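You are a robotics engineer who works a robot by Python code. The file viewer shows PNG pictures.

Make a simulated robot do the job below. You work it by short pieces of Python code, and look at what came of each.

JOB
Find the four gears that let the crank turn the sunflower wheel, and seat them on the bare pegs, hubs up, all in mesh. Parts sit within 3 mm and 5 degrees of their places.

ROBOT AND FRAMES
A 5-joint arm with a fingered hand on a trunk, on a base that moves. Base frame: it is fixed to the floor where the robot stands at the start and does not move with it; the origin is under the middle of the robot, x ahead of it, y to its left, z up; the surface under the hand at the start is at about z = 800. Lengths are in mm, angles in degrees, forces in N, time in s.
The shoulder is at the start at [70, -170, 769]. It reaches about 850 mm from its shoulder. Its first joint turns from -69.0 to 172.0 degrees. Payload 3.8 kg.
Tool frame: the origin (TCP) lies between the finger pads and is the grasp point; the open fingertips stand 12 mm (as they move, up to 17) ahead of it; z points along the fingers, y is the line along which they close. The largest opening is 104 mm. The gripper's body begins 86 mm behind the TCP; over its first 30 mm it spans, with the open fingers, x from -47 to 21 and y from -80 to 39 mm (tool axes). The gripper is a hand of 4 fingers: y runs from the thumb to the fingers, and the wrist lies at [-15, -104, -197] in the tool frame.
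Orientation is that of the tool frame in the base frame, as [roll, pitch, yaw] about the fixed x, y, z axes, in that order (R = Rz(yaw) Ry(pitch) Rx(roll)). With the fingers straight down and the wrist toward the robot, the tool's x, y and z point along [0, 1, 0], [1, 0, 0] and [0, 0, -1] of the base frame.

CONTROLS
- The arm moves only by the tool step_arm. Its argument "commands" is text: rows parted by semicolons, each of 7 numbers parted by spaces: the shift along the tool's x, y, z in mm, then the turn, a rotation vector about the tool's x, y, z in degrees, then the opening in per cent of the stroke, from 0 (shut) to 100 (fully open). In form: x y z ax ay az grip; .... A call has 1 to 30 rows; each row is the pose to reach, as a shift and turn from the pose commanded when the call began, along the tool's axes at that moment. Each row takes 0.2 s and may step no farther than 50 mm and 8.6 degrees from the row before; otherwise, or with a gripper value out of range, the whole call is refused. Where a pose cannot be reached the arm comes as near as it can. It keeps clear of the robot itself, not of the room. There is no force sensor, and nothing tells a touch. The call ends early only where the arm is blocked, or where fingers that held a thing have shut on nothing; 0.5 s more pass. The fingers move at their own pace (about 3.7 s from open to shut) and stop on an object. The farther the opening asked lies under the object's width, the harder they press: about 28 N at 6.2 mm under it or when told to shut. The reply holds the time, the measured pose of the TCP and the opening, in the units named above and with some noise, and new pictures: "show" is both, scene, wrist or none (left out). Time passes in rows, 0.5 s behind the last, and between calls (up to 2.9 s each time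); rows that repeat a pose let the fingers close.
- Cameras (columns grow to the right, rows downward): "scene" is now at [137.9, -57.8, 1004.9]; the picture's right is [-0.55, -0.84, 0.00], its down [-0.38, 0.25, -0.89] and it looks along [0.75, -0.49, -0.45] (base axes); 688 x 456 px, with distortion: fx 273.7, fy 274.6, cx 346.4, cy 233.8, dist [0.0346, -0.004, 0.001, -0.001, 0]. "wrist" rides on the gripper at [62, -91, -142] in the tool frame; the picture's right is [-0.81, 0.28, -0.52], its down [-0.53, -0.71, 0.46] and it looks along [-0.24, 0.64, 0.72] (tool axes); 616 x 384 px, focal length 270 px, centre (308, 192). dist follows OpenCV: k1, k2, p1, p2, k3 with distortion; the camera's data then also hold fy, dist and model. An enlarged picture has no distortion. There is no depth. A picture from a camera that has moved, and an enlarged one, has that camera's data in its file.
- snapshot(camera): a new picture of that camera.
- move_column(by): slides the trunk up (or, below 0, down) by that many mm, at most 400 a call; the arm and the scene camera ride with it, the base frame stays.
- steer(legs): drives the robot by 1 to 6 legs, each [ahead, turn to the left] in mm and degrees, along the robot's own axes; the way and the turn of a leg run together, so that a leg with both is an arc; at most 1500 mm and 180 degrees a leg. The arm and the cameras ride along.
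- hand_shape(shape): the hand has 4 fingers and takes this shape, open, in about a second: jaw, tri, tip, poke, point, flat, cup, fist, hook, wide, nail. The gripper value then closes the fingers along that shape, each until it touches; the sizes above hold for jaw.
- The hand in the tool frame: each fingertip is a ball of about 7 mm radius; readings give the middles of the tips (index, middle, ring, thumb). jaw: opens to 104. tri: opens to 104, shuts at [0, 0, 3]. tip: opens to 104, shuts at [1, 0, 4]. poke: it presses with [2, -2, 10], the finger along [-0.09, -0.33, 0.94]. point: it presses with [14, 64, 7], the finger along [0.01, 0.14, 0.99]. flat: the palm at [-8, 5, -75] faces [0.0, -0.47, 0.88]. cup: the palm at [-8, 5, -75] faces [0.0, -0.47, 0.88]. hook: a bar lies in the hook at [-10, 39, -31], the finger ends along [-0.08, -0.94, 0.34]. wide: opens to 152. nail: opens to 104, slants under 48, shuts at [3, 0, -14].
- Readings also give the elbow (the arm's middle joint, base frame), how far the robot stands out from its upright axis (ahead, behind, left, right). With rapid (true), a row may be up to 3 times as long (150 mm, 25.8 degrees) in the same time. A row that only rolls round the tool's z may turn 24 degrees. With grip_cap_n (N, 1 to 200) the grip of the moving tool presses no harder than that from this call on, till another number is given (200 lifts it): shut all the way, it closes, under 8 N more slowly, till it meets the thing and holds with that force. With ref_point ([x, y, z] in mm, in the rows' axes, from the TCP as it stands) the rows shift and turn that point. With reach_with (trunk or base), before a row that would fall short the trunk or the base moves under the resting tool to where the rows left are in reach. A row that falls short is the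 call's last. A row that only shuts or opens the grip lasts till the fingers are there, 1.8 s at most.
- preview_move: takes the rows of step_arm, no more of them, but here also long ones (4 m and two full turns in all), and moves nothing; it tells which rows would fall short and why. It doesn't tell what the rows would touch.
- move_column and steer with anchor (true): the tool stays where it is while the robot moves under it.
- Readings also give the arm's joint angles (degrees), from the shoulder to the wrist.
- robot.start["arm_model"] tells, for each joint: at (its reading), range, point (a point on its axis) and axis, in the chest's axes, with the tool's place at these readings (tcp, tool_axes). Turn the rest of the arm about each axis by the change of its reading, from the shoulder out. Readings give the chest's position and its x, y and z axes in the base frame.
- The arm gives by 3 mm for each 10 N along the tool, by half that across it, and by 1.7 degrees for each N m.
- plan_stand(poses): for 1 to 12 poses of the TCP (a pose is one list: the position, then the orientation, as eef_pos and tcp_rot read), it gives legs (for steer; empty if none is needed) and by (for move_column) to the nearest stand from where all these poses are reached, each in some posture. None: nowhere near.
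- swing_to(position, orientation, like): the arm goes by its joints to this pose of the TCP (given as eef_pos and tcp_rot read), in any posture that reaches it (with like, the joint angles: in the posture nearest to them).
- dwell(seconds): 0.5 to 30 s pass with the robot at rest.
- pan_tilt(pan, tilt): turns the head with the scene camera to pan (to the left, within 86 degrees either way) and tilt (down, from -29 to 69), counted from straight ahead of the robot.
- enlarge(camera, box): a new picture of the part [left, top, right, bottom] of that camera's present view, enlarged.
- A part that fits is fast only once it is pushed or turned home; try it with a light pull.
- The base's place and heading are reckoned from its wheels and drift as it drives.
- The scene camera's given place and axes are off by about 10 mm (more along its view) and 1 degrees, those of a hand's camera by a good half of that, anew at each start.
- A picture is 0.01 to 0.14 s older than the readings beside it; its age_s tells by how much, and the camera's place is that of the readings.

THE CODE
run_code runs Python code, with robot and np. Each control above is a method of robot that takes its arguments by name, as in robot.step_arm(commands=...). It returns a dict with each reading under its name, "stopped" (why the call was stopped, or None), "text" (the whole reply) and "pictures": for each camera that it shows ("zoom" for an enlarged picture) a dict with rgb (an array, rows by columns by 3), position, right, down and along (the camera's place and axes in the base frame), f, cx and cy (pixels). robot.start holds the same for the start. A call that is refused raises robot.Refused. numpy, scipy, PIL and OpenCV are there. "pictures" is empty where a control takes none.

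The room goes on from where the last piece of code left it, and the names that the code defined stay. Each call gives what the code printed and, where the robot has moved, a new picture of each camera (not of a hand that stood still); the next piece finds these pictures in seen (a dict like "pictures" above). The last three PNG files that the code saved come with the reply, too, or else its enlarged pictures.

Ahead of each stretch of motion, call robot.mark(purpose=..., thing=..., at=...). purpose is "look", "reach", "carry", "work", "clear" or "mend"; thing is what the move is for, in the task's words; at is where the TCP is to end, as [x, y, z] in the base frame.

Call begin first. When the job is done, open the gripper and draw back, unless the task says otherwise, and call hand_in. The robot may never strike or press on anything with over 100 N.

Request:
begin()

```text
The code runs in /workdir/runs/start0.
t: 0.0
eef_pos: [599.2, -14.3, 1008.1]
tcp_rot: [-180.0, 0.0, 90.0]
gripper_width: 103.6
shape: jaw
fingertips: [[5.5, 58.1, 2.6], [-11.0, 58.6, 4.0], [-27.8, 59.0, 0.2], [-0.3, -59.0, 1.8]]
joint angles: [127.0, -13.1, 0.0, 19.0, 0.0, -109.0, 13.1]
elbow: [312.6, -91.8, 990.0]
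trunk travel left (down, up): [-221.0, 719.0]
robot x, y, heading: [1.9, -1.1, -0.3]
stands out: [674.0, 272.0, 309.0, 309.0]
chest position: [-0.2, -0.4, 769.4]
chest axes: [[1.0, 0.0, 0.0], [0.0, 1.0, 0.0001], [0.0, -0.0001, 1.0]]
head pan, tilt: [-33.3, 26.8]
at 0 s; pictures: scene, wrist
```

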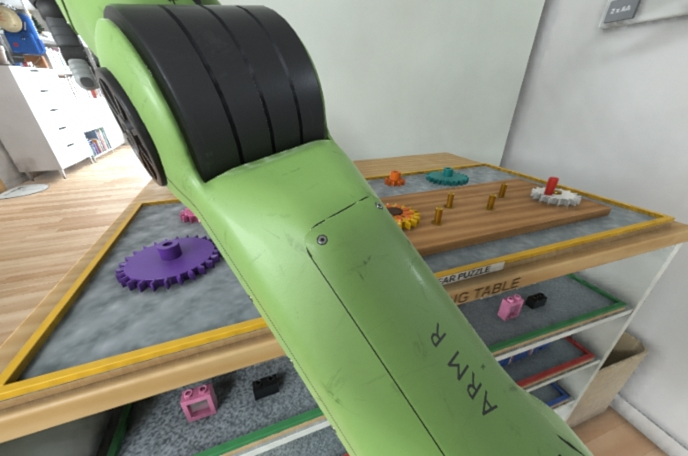

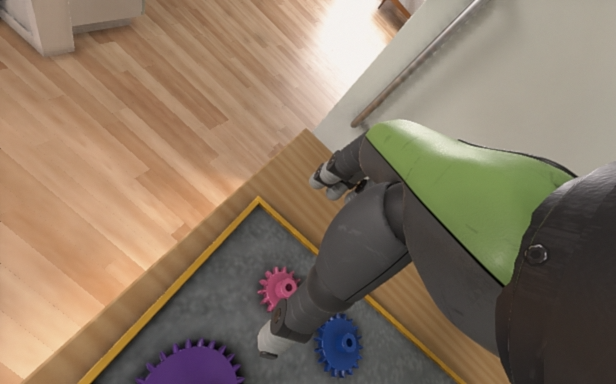

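```python
import json
s=robot.start
for k,v in s.items():
    if k!='pictures': print(k, v)
for k,v in s['pictures'].items():
    print(k,{a:b for a,b in v.items() if a!='rgb'})
r=robot.enlarge(camera='scene',box=[370,140,630,280])
print({a:b for a,b in r['pictures']['zoom'].items() if a!='rgb'}, r['pictures']['zoom']['rgb'].shape)
print(r['text'])
```

```text
stopped None
text t: 0.0
eef_pos: [599.2, -14.3, 1008.1]
tcp_rot: [-180.0, 0.0, 90.0]
gripper_width: 103.6
shape: jaw
fingertips: [[5.5, 58.1, 2.6], [-11.0, 58.6, 4.0], [-27.8, 59.0, 0.2], [-0.3, -59.0, 1.8]]
joint angles: [127.0, -13.1, 0.0, 19.0, 0.0, -109.0, 13.1]
elbow: [312.6, -91.8, 990.0]
trunk travel left (down, up): [-221.0, 719.0]
robot x, y, heading: [1.9, -1.1, -0.3]
stands out: [674.0, 272.0, 309.0, 309.0]
chest position: [-0.2, -0.4, 769.4]
chest axes: [[1.0, 0.0, 0.0], [0.0, 1.0, 0.0001], [0.0, -0.0001, 1.0]]
head pan, tilt: [-33.3, 26.8]
t 0.0
eef_pos [599.2, -14.3, 1008.1]
tcp_rot [-180.0, 0.0, 90.0]
gripper_width 103.6
shape jaw
fingertips [[5.5, 58.1, 2.6], [-11.0, 58.6, 4.0], [-27.8, 59.0, 0.2], [-0.3, -59.0, 1.8]]
joint angles [127.0, -13.1, 0.0, 19.0, 0.0, -109.0, 13.1]
elbow [312.6, -91.8, 990.0]
trunk travel left (down, up) [-221.0, 719.0]
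robot x, y, heading [1.9, -1.1, -0.3]
stands out [674.0, 272.0, 309.0, 309.0]
chest position [-0.2, -0.4, 769.4]
chest axes [[1.0, 0.0, 0.0], [0.0, 1.0, 0.0001], [0.0, -0.0001, 1.0]]
head pan, tilt [-33.3, 26.8]
arm_model {'at': [126.98, -13.12, 0.0, 19.0, 0.0, -108.98, 13.12], 'range': [[-66.0, 170.0], [-23.0, 147.0], [0.0, 0.0], [2.0, 144.0], [0.0, 0.0], [-115.0, 115.0], [-172.0, 172.0]], 'point': [[70.0, -100.4, 0.1], [70.0, -169.5, 0.1], [149.2, -146.4, 59.7], [316.3, -92.4, 222.7], [389.6, -70.8, 279.8], [493.6, -29.4, 436.7], [526.7, -29.4, 392.7]], 'axis': [[0.0, -1.0, 0.0001], [0.6015, -0.0001, -0.7988], [0.0, 0.0, 0.0], [0.1814, -0.9739, 0.1366], [0.0, 0.0, 0.0], [0.1814, -0.9739, 0.1366], [0.6018, 0.0, -0.7986]], 'slides': [False, False, False, False, False, False, False], 'tcp': [598.1, -14.4, 239.4], 'tool_axes': [[0.0, 1.0, 0.0], [1.0, 0.0, 0.0], [0.0, 0.0, -1.0]]}
scene {'position': array([ 137.9,  -57.8, 1004.9]), 'right': array([-0.5496, -0.8355,  0.    ]), 'down': array([-0.3763,  0.2476, -0.8928]), 'along': array([ 0.7459, -0.4906, -0.4504]), 'f': 273.7, 'cx': 346.4, 'cy': 233.8, 'fy': 274.6, 'dist': array([ 0.0346, -0.004 ,  0.001 , -0.001 ,  0.    ]), 'model': 'radial', 'age_s': 0.038}
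wrist {'position': array([ 507.4,   46.7, 1149.5]), 'right': array([ 0.2762, -0.8099,  0.5176]), 'down': array([-0.7133, -0.5337, -0.4543]), 'along': array([ 0.6442, -0.2436, -0.7251]), 'f': 269.6, 'cx': 308.0, 'cy': 192.0, 'age_s': 0.032}
{'position': array([ 137.9,  -57.8, 1004.9]), 'right': array([-0.5496, -0.8355,  0.    ]), 'down': array([-0.3763,  0.2476, -0.8928]), 'along': array([ 0.7459, -0.4906, -0.4504]), 'f': 746.1, 'cx': -64.2, 'cy': 290.4, 'age_s': 0.038} (452, 688, 3)
2.73 times; it has an f, cx and cy of its own
at 0 s; pictures: 002_zoom.png
```

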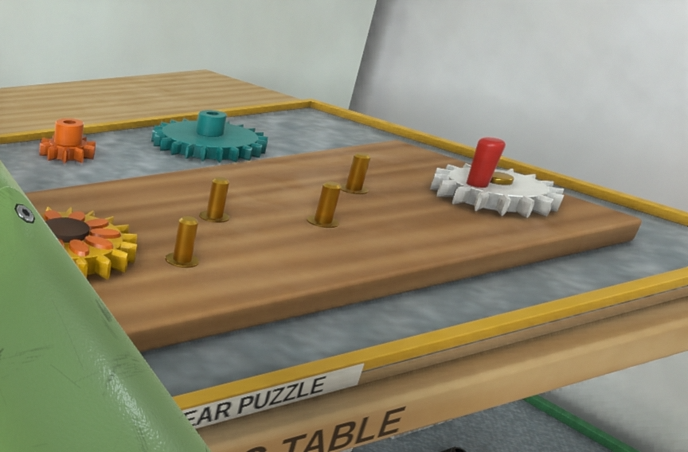

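```python
import cv2
from PIL import Image
from scipy.spatial.transform import Rotation as Rot
from scipy.optimize import least_squares
np.set_printoptions(precision=2,suppress=True,linewidth=150)
def ray(p,u,v):
    f=p['f'];fy=p.get('fy',f)
    if 'dist' in p and p['dist'] is not None:
        K=np.array([[f,0,p['cx']],[0,fy,p['cy']],[0,0,1.]])
        x,y=cv2.undistortPoints(np.array([[[u,v]]],float),K,np.array(p['dist'],float))[0,0]
    else: x=(u-p['cx'])/f;y=(v-p['cy'])/fy
    d=np.array(p['right'])*x+np.array(p['down'])*y+np.array(p['along'])
    return np.array(p['position'],float),d/np.linalg.norm(d)
def hit(p,u,v,z):
    o,d=ray(p,u,v);return o+d*(z-o[2])/d[2]
def proj(p,X):
    X=np.atleast_2d(np.array(X,float))-p['position']
    x=X@p['right']/(X@p['along']);y=X@p['down']/(X@p['along'])
    if 'dist' in p and p['dist'] is not None:
        k1,k2,p1,p2,k3=p['dist'];r2=x*x+y*y;c=1+k1*r2+k2*r2*r2+k3*r2**3
        x,y=x*c+2*p1*x*y+p2*(r2+2*x*x),y*c+p1*(r2+2*y*y)+2*p2*x*y
    return np.c_[x*p['f']+p['cx'],y*p.get('fy',p['f'])+p['cy']]
z0=r['pictures']['zoom'];S0=s['pictures']['scene'];W0=s['pictures']['wrist']
for n,(u,v) in dict(p1=(183,262),p2=(214,217),p3=(324,222),p4=(354,190),crank=(497,197),sun=(65,255)).items(): print(n,hit(z0,u,v,812))
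for n,(u,v) in dict(orange=(68,155),teal=(210,145)).items(): print(n,hit(z0,u,v,800))
for n,(u,v) in dict(purple=(168,268),c1=(0,390),c2=(140,203),c3=(672,219),c4=(483,164),e1=(0,420),e2=(688,225)).items(): print(n,hit(S0,u,v,800))
for n,(u,v) in dict(pink=(278,290),blue=(338,345),corner=(259,200)).items(): print(n,hit(W0,u,v,800))
a=robot.enlarge(camera='wrist',box=[230,250,400,384])
b=robot.enlarge(camera='scene',box=[100,195,240,300])
```

```text
p1 [ 405.71 -417.66  812.  ]
p2 [ 445.41 -497.53  812.  ]
p3 [ 396.69 -553.99  812.  ]
p4 [ 423.21 -637.35  812.  ]
crank [ 354.14 -712.91  812.  ]
sun [ 453.97 -363.68  812.  ]
orange [ 647.21 -543.5   800.  ]
teal [ 595.46 -684.86  800.  ]
purple [523.31 -30.13 800.  ]
c1 [402.53  84.5  800.  ]
c2 [833.47   0.27 800.  ]
c3 [ 206.25 -802.42  800.  ]
c4 [ 655.46 -937.45  800.  ]
e1 [370.89  76.38 800.  ]
e2 [ 185.14 -788.3   800.  ]
pink [638.   -81.43 800.  ]
blue [ 609.43 -193.75  800.  ]
corner [747.84  -0.41 800.  ]
at 0 s; pictures: 003_zoom.png, 004_zoom.png
```

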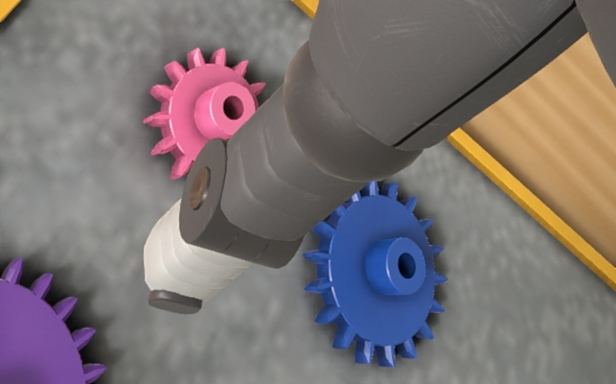

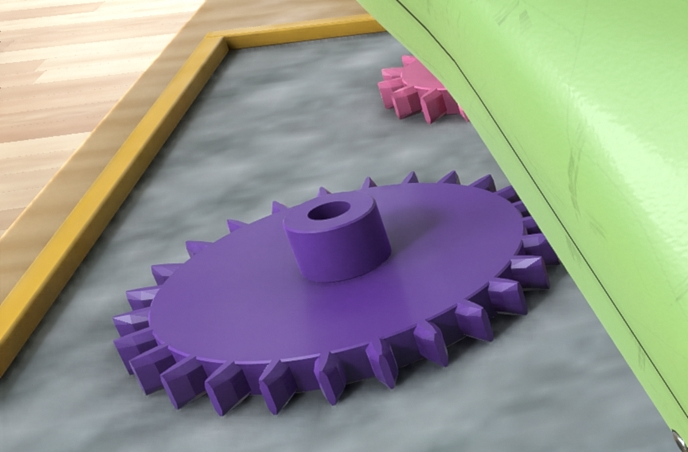

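```python
def tri(rays):
    A=np.zeros((3,3));b=np.zeros(3)
    for o,d in rays:
        M=np.eye(3)-np.outer(d,d);A+=M;b+=M@o
    X=np.linalg.solve(A,b)
    return X,[np.linalg.norm(np.cross(X-o,d)) for o,d in rays]
print(tri([ray(W0,259,199),ray(b['pictures']['zoom'],215,35)]))
AM=s['arm_model']
def fk(q):
    R=np.eye(3);t=np.zeros(3)
    for i in range(7):
        ax=np.array(AM['axis'][i])
        if np.linalg.norm(ax)<.5: continue
        ax=ax/np.linalg.norm(ax)
        Ri=Rot.from_rotvec(ax*np.radians(q[i]-AM['at'][i])).as_matrix();p=np.array(AM['point'][i])
        t=t+R@(p-Ri@p);R=R@Ri
    return R@np.array(AM['tcp'])+t, R@np.array(AM['tool_axes']).T
J=[0,1,3,5,6]
lo=np.array([AM['range'][i][0] for i in J]);hi=np.array([AM['range'][i][1] for i in J])
def q7(x):
    q=np.zeros(7);q[J]=x;return q
def ikdown(P,x0):
    def f(x):
        p,R=fk(q7(x));return np.r_[p-P,300*(R[:,2]-[0,0,-1])]
    r=least_squares(f,np.clip(x0,lo+.01,hi-.01),bounds=(lo,hi))
    p,R=fk(q7(r.x))
    return r.x,np.linalg.norm(r.fun),np.degrees(np.arctan2(R[1,1],R[0,1]))
x0=np.array(AM['at'])[J]
rng=np.random.default_rng(0)
for H in [770,950,1100,1200]:
  for P in [(400,-400,840),(420,-620,840),(620,-80,830),(600,-520,830),(570,-650,830)]:
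    sols=[]
    for k in range(10):
        x,e,yaw=ikdown(np.array(P)-[0,0,H],x0 if k==0 else rng.uniform(lo,hi))
        if e<1 and not any(np.abs(x-y[0]).max()<2 for y in sols): sols.append((x,yaw))
    print(H,P,[(x.round(0).tolist(),round(y)) for x,y in sols])
```

```text
(array([731.56,  -2.14, 828.62]), [np.float64(6.309787392723747), np.float64(6.309787392723753)])
770 (400, -400, 840) []
770 (420, -620, 840) [([134.0, 54.0, 2.0, -107.0, -69.0], 21)]
770 (620, -80, 830) []
770 (600, -520, 830) [([94.0, 34.0, 50.0, -106.0, -4.0], -31), ([-49.0, 143.0, 18.0, 78.0, 138.0], 6)]
770 (570, -650, 830) []
950 (400, -400, 840) []
950 (420, -620, 840) [([-49.0, 117.0, 26.0, 95.0, 78.0], 49)]
950 (620, -80, 830) []
950 (600, -520, 830) [([61.0, 37.0, 72.0, -105.0, 29.0], -57), ([-47.0, 133.0, 53.0, 47.0, 124.0], 12)]
950 (570, -650, 830) [([71.0, 45.0, 47.0, -89.0, 23.0], -63), ([-60.0, 129.0, 27.0, 53.0, 140.0], -13)]
1100 (400, -400, 840) []
1100 (420, -620, 840) [([-51.0, 108.0, 48.0, 64.0, 80.0], 35)]
1100 (620, -80, 830) [([37.0, -8.0, 97.0, -98.0, -11.0], 14)]
1100 (600, -520, 830) [([44.0, 35.0, 71.0, -92.0, 43.0], -63), ([-59.0, 133.0, 67.0, 14.0, 142.0], -10)]
1100 (570, -650, 830) [([54.0, 43.0, 44.0, -77.0, 41.0], -72)]
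1200 (400, -400, 840) [([-58.0, 119.0, 87.0, 46.0, 51.0], 79), ([-66.0, 130.0, 78.0, 61.0, 31.0], 107)]
1200 (420, -620, 840) [([34.0, 45.0, 57.0, -110.0, 103.0], -135), ([-53.0, 102.0, 67.0, 24.0, 100.0], 2)]
1200 (620, -80, 830) [([29.0, -8.0, 89.0, -82.0, -12.0], 13)]
1200 (600, -520, 830) [([37.0, 33.0, 63.0, -77.0, 46.0], -60)]
1200 (570, -650, 830) [([52.0, 40.0, 29.0, -59.0, 42.0], -69)]
at 0 s; pictures: none, as the robot has not moved
```

```python
def iknat(P):
    best=None
    for x0_ in ([40,20,70,-85,20],[30,40,60,-100,90],[30,-10,80,-80,-10],[20,20,60,-100,120]):
        x,e,yaw=ikdown(np.array(P,float),np.array(x0_,float))
        if x[3]<0 and x[1]<90 and (best is None or e<best[1]): best=(x,e,yaw)
        if best is not None and best[1]<.1: break
    return best
for H in [1100,1170,1250,1330,1400]:
    print('H',H, 'y=',list(range(0,-751,-75)))
    for X in range(750,299,-50):
        row=''
        for Y in range(0,-751,-75):
            b_=iknat([X,Y,850-H])
            row+=('%6d'%b_[2] if b_ is not None and b_[1]<.5 else '     .')
        print(X,row)
```

```text
H 1100 y= [0, -75, -150, -225, -300, -375, -450, -525, -600, -675, -750]
750     18    10     0    -9   -18   -25     .     .     .     .     .
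700     22    11     0   -10   -21   -31   -38   -40     .     .     .
650     26    13     0   -12   -25   -37   -46   -52   -51     .     .
600     30    15     0   -14   -29   -43   -54   -63   -65     .     .
550     34    18     1   -16   -33   -49   -64   -74   -79   -75     .
500      .     .     .     .     .     .     .     .   -95   -92   -75
450      .     .     .     .     .     .     .     .     .  -110   -96
400      .     .     .     .     .     .     .     .     .  -132  -114
350      .     .     .     .     .     .     .     .     .     .  -133
300      .     .     .     .     .     .     .     .     .     .  -152
H 1170 y= [0, -75, -150, -225, -300, -375, -450, -525, -600, -675, -750]
750     18     9     0    -9   -18   -25     .     .     .     .     .
700     22    11     0   -10   -21   -31   -38     .     .     .     .
650     25    13     0   -12   -24   -36   -46   -52     .     .     .
600     29    15     0   -13   -28   -41   -53   -62   -65     .     .
550     33    17     0   -15   -31   -47   -62   -74   -79   -75     .
500     37    19     1   -17   -35   -54   -73   -88   -95   -92     .
450      .    21     1   -18   -39   -63     .     .  -117  -111   -95
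400      .    23     1   -20   -44     .     .     .     .  -135  -114
350      .     .     .     .     .     .     .     .     .  -166  -134
300      .     .     .     .     .     .     .     .     .   167  -152
H 1250 y= [0, -75, -150, -225, -300, -375, -450, -525, -600, -675, -750]
750      .     9     0    -8   -16     .     .     .     .     .     .
700     21    11     0    -9   -20   -29   -36     .     .     .     .
650     24    12     0   -11   -23   -34   -43   -49     .     .     .
600     27    14     0   -12   -25   -38   -50   -59   -61     .     .
550     30    15     0   -13   -28   -43   -57   -69   -74     .     .
500     33    16     0   -14   -31   -48   -66   -82   -90   -87     .
450      .    18     1   -15   -33   -54   -78  -101  -111  -106     .
400      .    19     1   -16   -36   -61   -97     .  -164  -130  -106
350      .    19     1   -16   -37   -69     .     .     .  -158  -126
300      .     .     .     .   -34   -81     .     .     .  -178  -143
H 1330 y= [0, -75, -150, -225, -300, -375, -450, -525, -600, -675, -750]
750      .     .     .     .     .     .     .     .     .     .     .
700     19    10     0    -9   -18   -26     .     .     .     .     .
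650     21    11     0   -10   -20   -30   -39     .     .     .     .
600     24    12     0   -11   -22   -34   -45   -52     .     .     .
550     26    13     0   -11   -24   -37   -50   -61   -66     .     .
500     28    14     0   -12   -26   -41   -56   -70   -79     .     .
450     29    14     0   -12   -27   -44   -63   -83   -96   -92     .
400      .    14     0   -12   -27   -46   -72  -112  -130  -114     .
350      .    14     0   -12   -26   -46   -88     .  -174  -140  -104
300      .    11     0   -10   -21   -39     .     .     .  -159  -123
H 1400 y= [0, -75, -150, -225, -300, -375, -450, -525, -600, -675, -750]
750      .     .     .     .     .     .     .     .     .     .     .
700      .     .     .     .     .     .     .     .     .     .     .
650     19    10     0    -9   -18   -27     .     .     .     .     .
600     21    11     0    -9   -20   -30   -40     .     .     .     .
550     23    11     0   -10   -21   -33   -44   -53     .     .     .
500     24    12     0   -10   -22   -35   -48   -60   -67     .     .
450     25    12     0   -10   -23   -36   -51   -67   -79     .     .
400     24    12     0   -10   -22   -36   -54   -77   -97   -92     .
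350      .    11     0    -9   -20   -34   -55  -104  -146  -115     .
300      .     9     0    -8   -17   -27  -127     .     .  -137     .
at 0 s; pictures: none, as the robot has not moved
```

```python
for H in range(770,1300,50):
    print(H,ikdown(np.array([599,-14,1008-H]),np.array([60,-13,70,-100,0.])))
for n,box in dict(a=[0,190,344,456],b=[344,230,688,456]).items(): robot.enlarge(camera='scene',box=box)
```

```text
770 (array([ 126.44,  -13.14,   19.81, -109.24,   12.98]), np.float64(1.8361727698024096e-12), np.float64(0.20798465495596627))
820 (array([ 114.51,  -13.54,   36.7 , -115.  ,    8.9 ]), np.float64(18.105809933816307), np.float64(5.128435747920659))
870 (array([ 105.78,  -14.09,   45.22, -115.  ,    5.32]), np.float64(37.600864939715215), np.float64(9.234489141119166))
920 (array([  94.67,  -14.75,   57.48, -115.  ,    0.73]), np.float64(49.52625673381326), np.float64(14.112047913150237))
970 (array([  82.75,  -15.44,   70.85, -115.  ,   -3.93]), np.float64(51.96112341403601), np.float64(18.39284096247685))
1020 (array([  72.16,  -15.98,   81.8 , -115.  ,   -8.01]), np.float64(45.64485001543475), np.float64(21.4176537822635))
1070 (array([  63.33,  -16.34,   89.74, -115.  ,  -11.58]), np.float64(32.66801074326001), np.float64(23.650980678550894))
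1120 (array([  55.99,  -16.56,   95.25, -115.  ,  -14.9 ]), np.float64(14.747793948622261), np.float64(25.637934048107695))
1170 (array([  49.53,  -16.67,   98.27, -113.38,  -18.02]), np.float64(2.286488433756802e-11), np.float64(27.393303980997583))
1220 (array([  43.01,  -16.58,   98.46, -107.43,  -20.29]), np.float64(1.45224520797215e-13), np.float64(27.918959146642294))
1270 (array([  37.12,  -16.33,   97.32, -100.61,  -21.86]), np.float64(2.3146468663323347e-11), np.float64(27.78329909798747))
at 0 s; pictures: 005_zoom.png, 006_zoom.png
```

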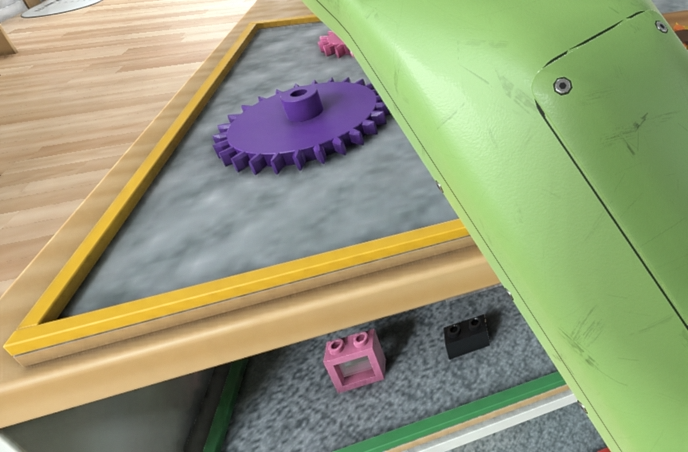

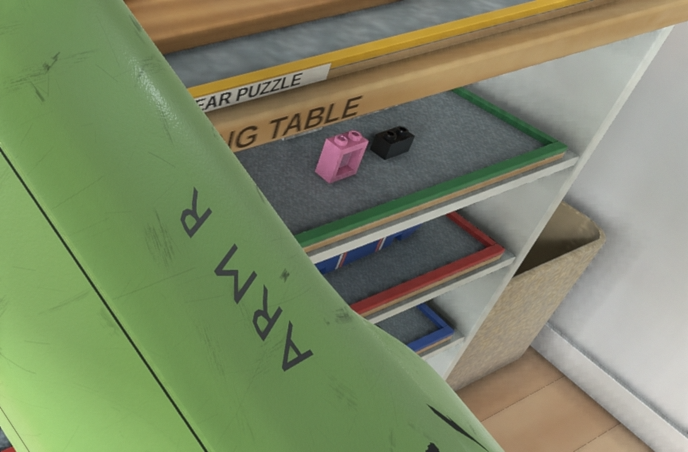

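```python
PIC={}
def zoom(name,cam,box):
    p=robot.enlarge(camera=cam,box=[int(round(x)) for x in box])['pictures']['zoom'];PIC[name]=p;return p
def zc(name,cam,u,v,k=6):
    W,Hh=(688,456) if cam=='scene' else (616,384)
    w=W/k;h=Hh/k
    l=np.clip(u-w/2,0,W-w);t=np.clip(v-h/2,0,Hh-h)
    return zoom(name,cam,[l,t,l+w,t+h])
PIC['A_board']=z0;PIC['A_purple']=b['pictures']['zoom'];PIC['A_w']=a['pictures']['zoom'];PIC['A_S']=S0;PIC['A_W']=W0
zc('A_pegs','scene',460,205);zc('A_crank','scene',560,198);zc('A_gears','scene',428,175)
```

```text
at 0 s; pictures: 007_zoom.png, 008_zoom.png, 009_zoom.png
```

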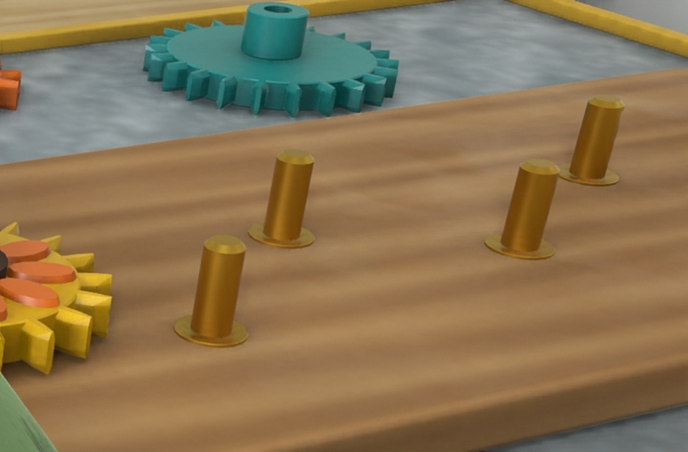

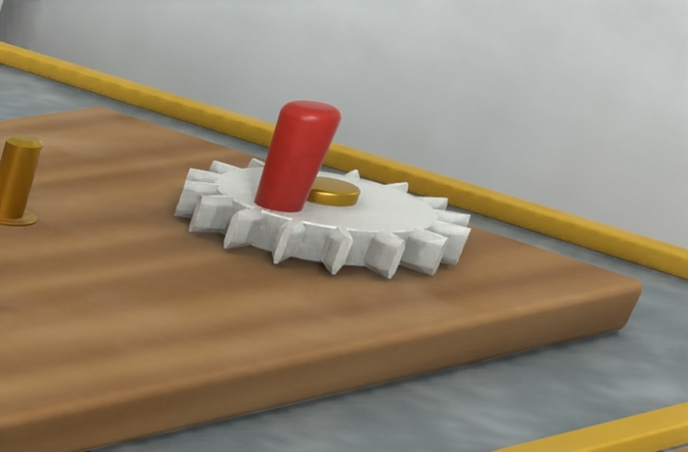

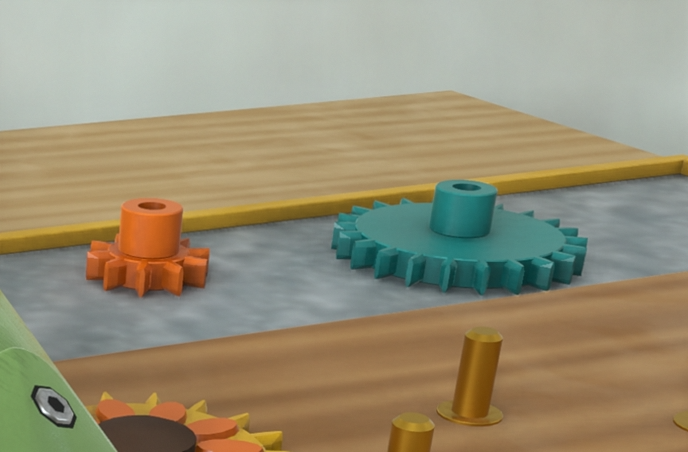

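```python
robot.mark(purpose='reach',thing='gears on the tray',at=[599,-14,1408])
r=robot.move_column(by=400);print(r['text'])
```

```text
t: 5.1
eef_pos: [598.7, -13.7, 1407.2]
tcp_rot: [-180.0, 0.0, 90.0]
gripper_width: 103.6
shape: jaw
fingertips: [[5.5, 58.1, 2.6], [-11.0, 58.6, 4.0], [-27.8, 59.0, 0.2], [-0.3, -59.0, 1.8]]
joint angles: [127.1, -13.2, 0.0, 18.6, 0.0, -108.7, 13.1]
elbow: [316.7, -91.3, 1394.4]
trunk travel left (down, up): [-621.0, 319.0]
robot x, y, heading: [1.9, -1.1, -0.3]
stands out: [675.0, 272.0, 309.0, 309.0]
chest position: [-0.0, 0.1, 1168.6]
chest axes: [[1.0, 0.0, -0.0002], [0.0, 1.0, 0.0], [0.0002, 0.0, 1.0]]
head pan, tilt: [-33.3, 26.8]
at 5 s; pictures: scene, wrist
```

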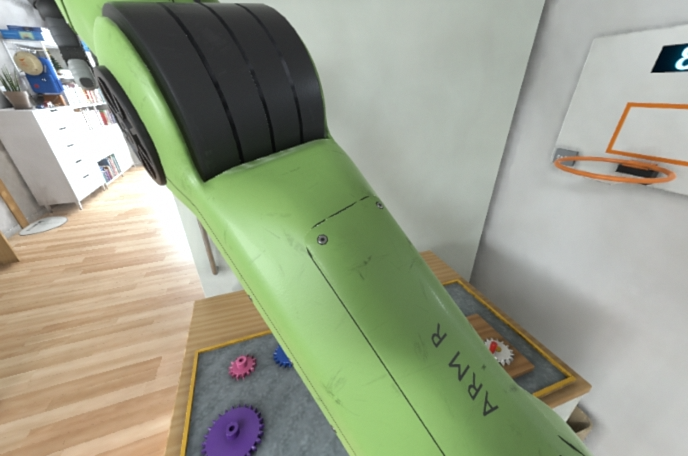

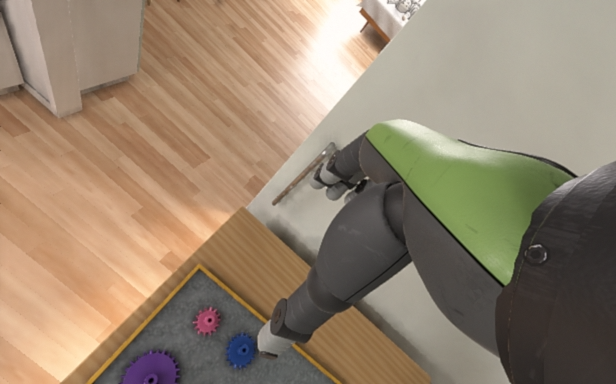

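```python
ST={'A':s,'B':r}
PIC['B_S']=seen['scene'];PIC['B_W']=seen['wrist']
zc('B_crank','scene',525,362);zc('B_purple','scene',240,418);zc('B_w','wrist',200,335,4)
for k in ['B_S','B_W']: print({a:b for a,b in PIC[k].items() if a!='rgb'})
```

```text
{'position': array([ 138. ,  -57.8, 1404.8]), 'right': array([-0.55, -0.84,  0.  ]), 'down': array([-0.38,  0.25, -0.89]), 'along': array([ 0.75, -0.49, -0.45]), 'f': 273.7, 'cx': 346.4, 'cy': 233.8, 'fy': 274.6, 'dist': array([ 0.03, -0.  ,  0.  , -0.  ,  0.  ]), 'model': 'radial', 'age_s': 0.039}
{'position': array([ 507.6,   49.3, 1549. ]), 'right': array([ 0.27, -0.81,  0.52]), 'down': array([-0.71, -0.53, -0.46]), 'along': array([ 0.64, -0.24, -0.72]), 'f': 269.6, 'cx': 308.0, 'cy': 192.0, 'age_s': 0.033}
at 5 s; pictures: 012_zoom.png, 013_zoom.png, 014_zoom.png
```

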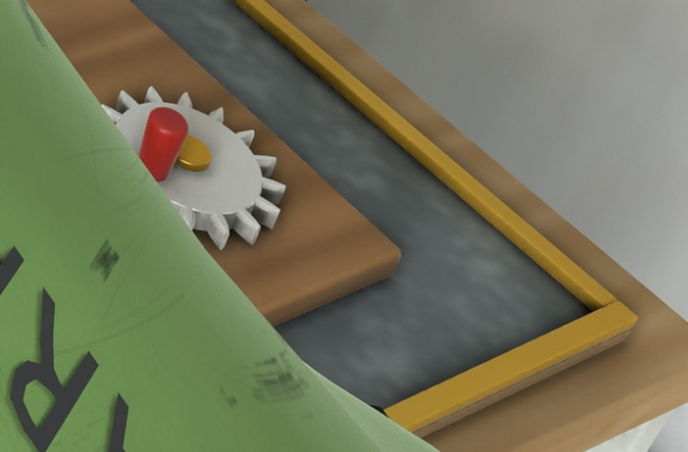

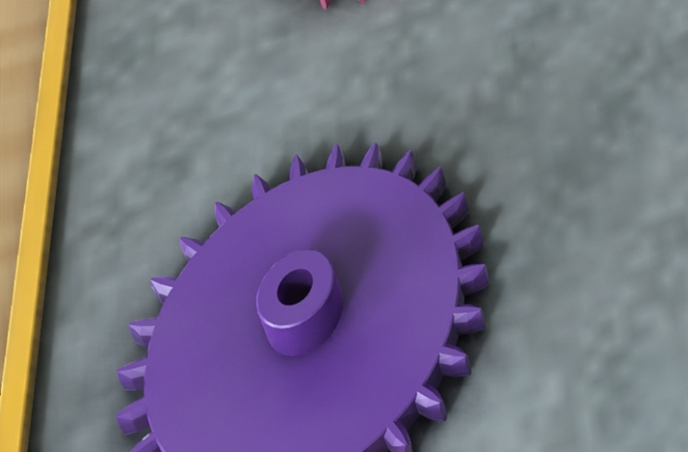

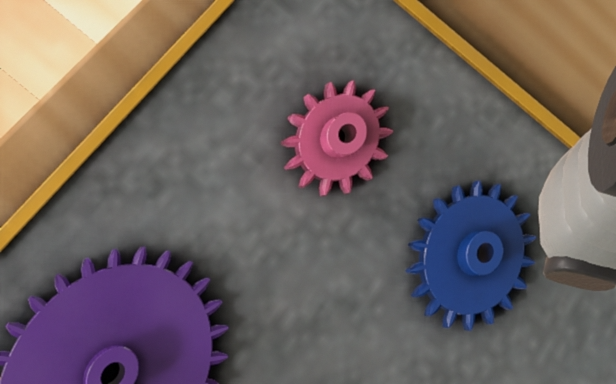

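```python
print('crank cap',tri([ray(PIC['A_crank'],331,186),ray(PIC['B_crank'],193,151)]))
print('knob',tri([ray(PIC['A_crank'],311,108),ray(PIC['B_crank'],169,122)]))
print('board corner',tri([ray(PIC['A_crank'],641,283),ray(PIC['B_crank'],400,252)]))
print('purple hub top',tri([ray(PIC['A_purple'],329,210),ray(PIC['B_purple'],294.5,287)]))
print('pink hub top',tri([ray(PIC['A_w'],233,107.5),ray(PIC['B_w'],347,133.5)]))
print('blue hub top',tri([ray(PIC['A_w'],406.5,265),ray(PIC['B_w'],484,253)]))
print('purple w/s',tri([ray(PIC['A_purple'],329,210),ray(PIC['B_w'],112,374)]))
for n,(u,v) in dict(p1=(211,330),p2=(281.5,236),p3=(519.5,246),p4=(588,174)).items(): print(n,hit(PIC['A_pegs'],u,v,825))
for n,(u,v) in dict(orange=(152,206),teal=(466,187)).items(): print(n,hit(PIC['A_gears'],u,v,835))
for n,(u,v) in dict(t1=(592,386),t2=(194,301),t3=(428,251)).items(): print(n,hit(PIC['B_S'],u,v,800))
```

```text
crank cap (array([ 332.55, -633.3 ,  849.4 ]), [np.float64(2.5326626466264086), np.float64(2.5326626466264943)])
knob (array([ 336.72, -611.9 ,  875.48]), [np.float64(2.446174872754464), np.float64(2.4461748727544244)])
board corner (array([ 264.8 , -672.61,  832.23]), [np.float64(3.1703086239523075), np.float64(3.1703086239523306)])
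purple hub top (array([514.82, -42.14, 837.73]), [np.float64(3.76905553909036), np.float64(3.769055539090367)])
pink hub top (array([636.23, -80.7 , 833.  ]), [np.float64(1.7993564538477238), np.float64(1.7993564538476399)])
blue hub top (array([ 609.19, -184.77,  836.17]), [np.float64(1.3740395498746427), np.float64(1.374039549874815)])
purple w/s (array([500.88, -33.11, 842.85]), [np.float64(6.008365467785114), np.float64(6.008365467785093)])
p1 [ 390.03 -395.51  825.  ]
p2 [ 424.68 -468.21  825.  ]
p3 [ 380.22 -520.8   825.  ]
p4 [ 405.66 -601.25  825.  ]
orange [ 637.58 -532.89  835.  ]
teal [ 587.37 -669.56  835.  ]
t1 [ 180.39 -764.4   800.  ]
t2 [1007.21  -32.64  800.  ]
t3 [ 805.88 -922.61  800.  ]
at 5 s; pictures: none, as the robot has not moved
```

```python
def chest(r):
    return np.array(r['chest position']),np.array(r['chest axes']).T
def Rdown(yaw):
    return Rot.from_euler('xyz',[180,0,90+yaw],degrees=True).as_matrix()
def Rof(r): return Rot.from_euler('xyz',r['tcp_rot'],degrees=True).as_matrix()
def solve(P,r):
    c,Rc=chest(r);hd=np.degrees(np.arctan2(Rc[1,0],Rc[0,0]))
    x,e,yaw=iknat(Rc.T@(np.array(P,float)-c));return x,e,yaw+hd
P=[600,-50,980]
x,e,yaw=solve(P,r);print(x,e,yaw)
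robot.mark(purpose='reach',thing='loose gears',at=P)
r=robot.swing_to(position=P,orientation=[180,0,90+yaw],like=q7(x).tolist());print(r['text'])
ST['C0']=r
PIC['C0_S']=robot.snapshot(camera='scene')['pictures']['scene']
robot.mark(purpose='look',thing='pegs on the board',at=P)
r=robot.pan_tilt(pan=-45,tilt=50);print(r['text']);ST['C']=r
```

```text
[  45.43  -12.58  101.25 -111.29  -14.71] 2.8717773944165955e-11 20.859301234909736
t: 8.8
eef_pos: [600.1, -49.4, 980.7]
tcp_rot: [180.0, 0.0, 111.0]
gripper_width: 103.6
shape: jaw
fingertips: [[5.5, 58.1, 2.6], [-11.0, 58.6, 4.0], [-27.8, 59.0, 0.2], [-0.3, -59.0, 1.8]]
joint angles: [45.4, -12.6, 0.0, 101.2, 0.0, -111.2, -14.7]
elbow: [325.7, -95.9, 958.1]
trunk travel left (down, up): [-621.0, 319.0]
robot x, y, heading: [1.9, -1.1, -0.3]
stands out: [678.0, 272.0, 309.0, 309.0]
chest position: [-0.2, 0.1, 1168.7]
chest axes: [[1.0, 0.0, 0.0], [0.0, 1.0, 0.0], [0.0, 0.0, 1.0]]
head pan, tilt: [-33.3, 26.8]
t: 10.1
eef_pos: [600.2, -49.6, 980.6]
tcp_rot: [180.0, 0.0, 111.0]
gripper_width: 103.6
shape: jaw
fingertips: [[5.5, 58.1, 2.6], [-11.0, 58.6, 4.0], [-27.8, 59.0, 0.2], [-0.3, -59.0, 1.8]]
joint angles: [45.4, -12.6, 0.0, 101.2, 0.0, -111.2, -14.7]
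elbow: [325.7, -95.9, 958.1]
trunk travel left (down, up): [-621.0, 319.0]
robot x, y, heading: [1.9, -1.1, -0.3]
stands out: [678.0, 272.0, 309.0, 309.0]
chest position: [-0.1, 0.1, 1168.7]
chest axes: [[1.0, 0.0, -0.0001], [0.0, 1.0, 0.0001], [0.0001, -0.0001, 1.0]]
head pan, tilt: [-45.1, 50.1]
at 10 s; pictures: scene, wrist
```

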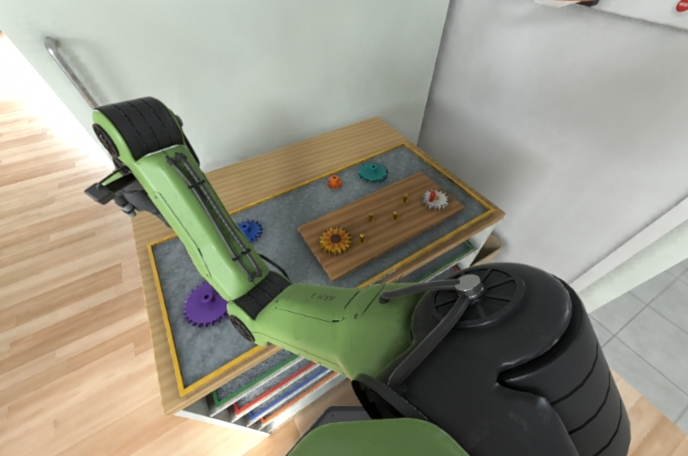

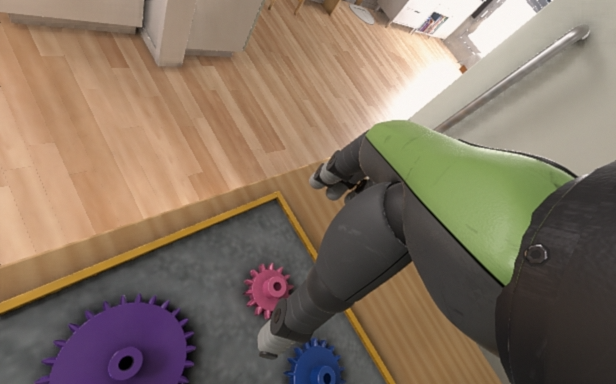

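```python
PIC['C_S']=seen['scene'];PIC['C_W']=seen['wrist']
zc('C_sun','scene',362,230);zc('C_crank','scene',412,208);zc('C_gears','scene',358,182)
```

```text
at 10 s; pictures: 019_zoom.png, 020_zoom.png, 021_zoom.png
```

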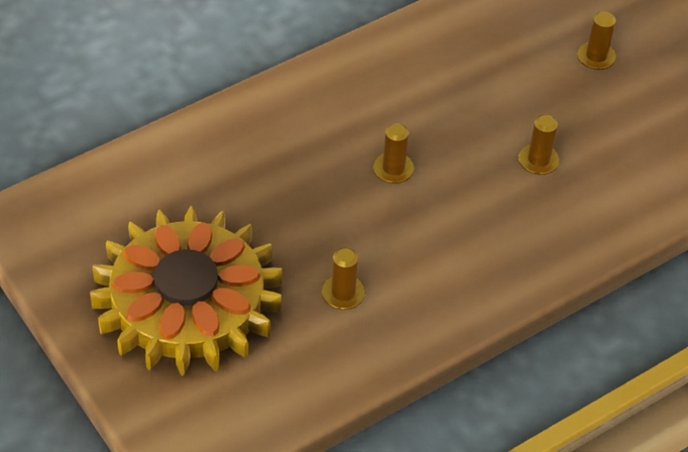

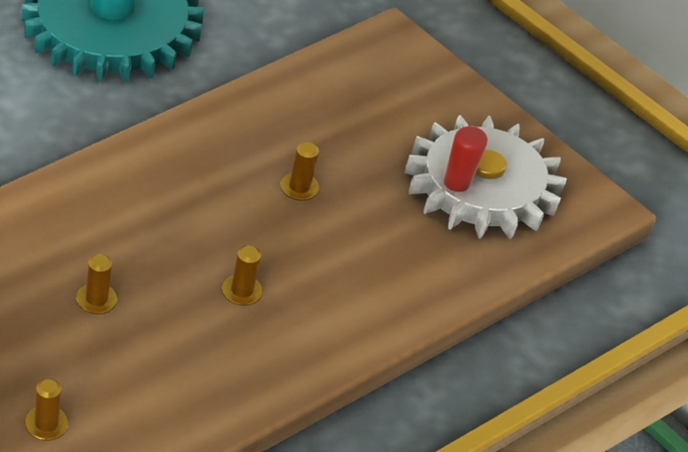

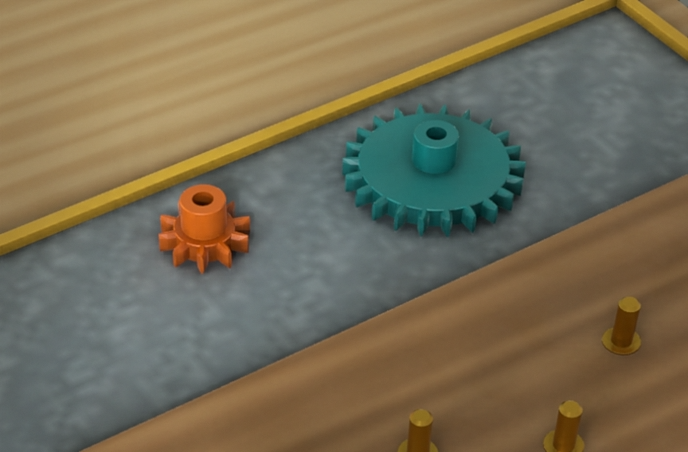

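```python
zc('C_blue','scene',255,232);zc('C_purple','scene',210,303);zoom('C_wp','wrist',[220,250,380,384])
```

```text
at 10 s; pictures: 022_zoom.png, 023_zoom.png, 024_zoom.png
```

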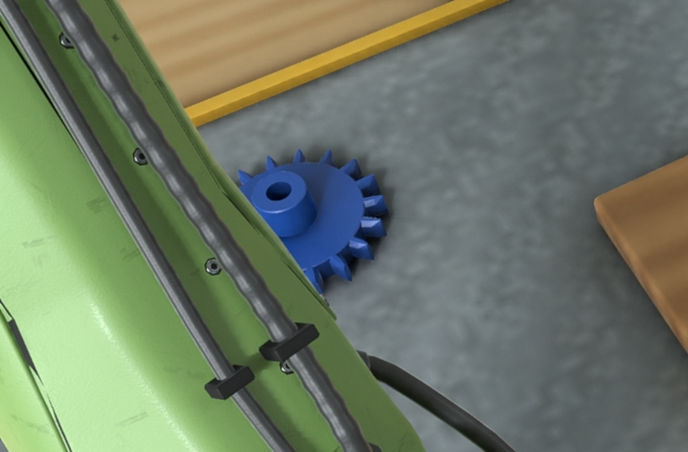

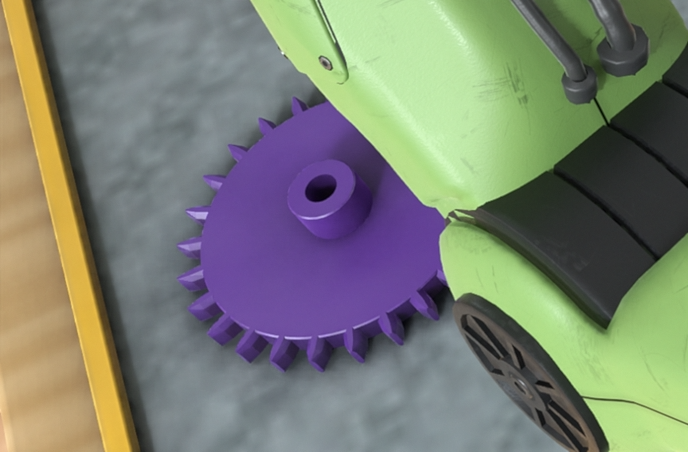

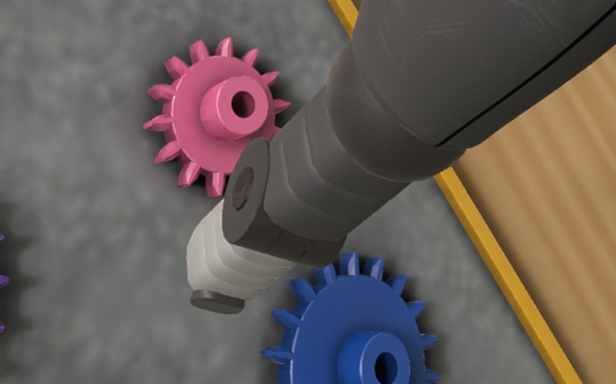

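```python
np.set_printoptions(precision=3,suppress=True,linewidth=170)
for i in range(4):
    q=robot.snapshot(camera='wrist');p=q['pictures']['wrist'];print(list(q.keys()) if i==0 else '',p['position'],p['right'],p['along'])
OBS=[]
def ob(pic,**kw):
    for k,v in kw.items(): OBS.append((pic,k,v))
ob('A_crank',cap=(331,186),knob=(311,108),t4=(23,144))
ob('B_crank',cap=(193,151),knob=(169,122))
ob('A_purple',purple=(329,210));ob('B_purple',purple=(294.5,287));ob('C_purple',purple=(320.7,188))
ob('A_w',pink=(233,107.5),blue=(406.5,265));ob('B_w',pink=(347,133.5),blue=(484,253),purple=(112,374))
ob('C_wp',pink=(243,104),blue=(386,368));ob('C_blue',blue=(278.5,191))
ob('A_pegs',b1=(211,330),b2=(281.5,236),b3=(519.5,246),b4=(588,174),t1=(224.5,241.5),t2=(295,154.5),t3=(540,164.5),t4=(606,101.5))
ob('A_gears',orange=(152,206),teal=(466,187))
ob('C_gears',orange=(202.7,198.7),teal=(436,133.3))
ob('C_sun',b1=(343,292),b2=(393.5,167.5),b3=(538.7,158.5),b4=(596.3,55.3),t1=(345.5,257),t2=(397,131),t3=(546,122),t4=(604.7,18.5))
ob('C_crank',cap=(490.5,162),knob=(471,136))
ob('C_W',purple=(125.5,362))
def iswrist(n): return PIC[n]['rgb'].shape[1]==616 or PIC[n].get('cam')=='wrist'
def corr(p,c):
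    R=np.array([p['right'],p['down'],p['along']]).T
    U,_,Vt=np.linalg.svd(R);R=U@Vt
    R2=R@Rot.from_rotvec(np.radians(c[3:6])).as_matrix()
    q=dict(p);q['position']=np.array(p['position'])+R@c[:3];q['right'],q['down'],q['along']=R2.T
    return q
def BA():
    names=sorted({k for _,k,_ in OBS})
    X0=np.array([tri([ray(PIC[p],*v) for p,k,v in OBS if k==n])[0] for n in names])
    def f(x):
        cs,cw=x[:6],x[6:12];X=x[12:].reshape(-1,3);res=[]
        for p,k,v in OBS:
            w=iswrist(p);P=corr(PIC[p],cw if w else cs);Xk=X[names.index(k)]
            sg=np.hypot(.7,P['f']*(.6 if w else .3)/np.linalg.norm(Xk-P['position']))
            res+=list((proj(P,Xk)[0]-v)/sg)
        return np.r_[res,cs/[6,6,10,.7,.7,.7],cw/[3.5,3.5,6,.4,.4,.4]]
    o=least_squares(f,np.r_[np.zeros(12),X0.ravel()])
    sd=np.sqrt(np.diag(np.linalg.inv(o.jac.T@o.jac)))
    return o.x[:6],o.x[6:12],dict(zip(names,o.x[12:].reshape(-1,3))),o,sd
cs,cw,PT,o,sd=BA();print(cs,cw,sd[:12]);print(np.abs(o.fun).max(),np.sqrt((o.fun**2).mean()))
for k,v in PT.items(): print(k,v)
sun=hit(corr(PIC['C_sun'],cs),185.5,274,PT['cap'][2]+1);print(sun)
ch=[sun]+[PT['b%d'%i] for i in (1,2,3,4)]+[PT['cap']]
print([np.linalg.norm((ch[i]-ch[i+1])[:2]).round(1) for i in range(5)])
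```

```text
['stopped', 'text', 'taken', 'pictures'] [ 492.7  -23.9 1121.9] [ 0.546 -0.659  0.517] [ 0.688  0.002 -0.725]
 [ 492.7  -23.9 1121.9] [ 0.546 -0.659  0.517] [ 0.688  0.002 -0.725]
 [ 492.7  -23.9 1121.9] [ 0.546 -0.659  0.517] [ 0.688  0.002 -0.725]
 [ 492.7  -23.9 1121.9] [ 0.546 -0.659  0.517] [ 0.688  0.002 -0.725]
[ 1.841  0.937 -2.816 -1.499 -0.336  0.09 ] [ 4.576  0.104 -1.65  -0.325  0.045 -0.163] [2.117 1.534 0.936 0.052 0.067 0.046 1.338 1.593 2.425 0.157 0.152 0.243]
2.1416568511715455 0.490372675230994
b1 [ 371.327 -373.354  824.611]
b2 [ 402.748 -439.618  823.896]
b3 [ 360.665 -488.549  824.159]
b4 [ 381.668 -557.303  824.77 ]
blue [ 607.234 -191.612  837.436]
cap [ 321.956 -618.041  839.405]
knob [ 326.755 -598.225  865.053]
orange [ 583.371 -480.821  835.865]
pink [633.452 -85.843 837.214]
purple [496.921 -34.17  836.246]
t1 [ 371.149 -372.843  848.805]
t2 [ 402.49  -438.808  848.552]
t3 [ 360.518 -488.024  848.414]
t4 [ 382.626 -558.338  847.047]
teal [ 535.559 -599.957  835.863]
[ 415.371 -325.77   840.405]
[np.float64(64.8), np.float64(73.3), np.float64(64.5), np.float64(71.9), np.float64(85.2)]
at 10 s; pictures: none, as the robot has not moved
```

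```python
def rectify(p,C,z,half=65,sc=4):
    n=int(2*half*sc);g=(np.arange(n)-n/2+.5)/sc
    Y,X=np.meshgrid(-g,-g)   # up = +x, left = +y
    uv=proj(p,np.c_[X.ravel()+C[0],Y.ravel()+C[1],np.full(n*n,z)]).astype(np.float32).reshape(n,n,2)
    return cv2.remap(np.ascontiguousarray(p['rgb']),uv[...,0],uv[...,1],cv2.INTER_CUBIC)
def CP(n): return corr(PIC[n],cw if iswrist(n) else cs)
zoom('C_wpur','wrist',[30,280,210,384]);zc('C_wteeth','wrist',150,318)
ims=[]
for pic,C,z,N in [('C_sun',sun,835,18),('C_crank',PT['cap'],835,16),('C_gears',PT['teal'],820,22),('C_gears',PT['orange'],820,10),('B_w',PT['pink'],820,14),('A_purple',PT['purple'],820,26)]:
    im=rectify(CP(pic),C,z,62,3.5);c=im.shape[0]//2
    cv2.circle(im,(c,c),int((2*N+4)*3.5),(255,255,255),1);cv2.circle(im,(c,c),int((2*N-5)*3.5),(0,255,0),1);ims.append(im)
Image.fromarray(np.vstack([np.hstack(ims[:3]),np.hstack(ims[3:])])).save('rect.png')
Image.fromarray(PIC['C_wpur']['rgb']).save('a.png');Image.fromarray(cv2.resize(PIC['C_wteeth']['rgb'],None,fx=2,fy=2,interpolation=cv2.INTER_CUBIC)).save('b.png')
```

```text
at 10 s; pictures: rect.png, a.png, b.png
```

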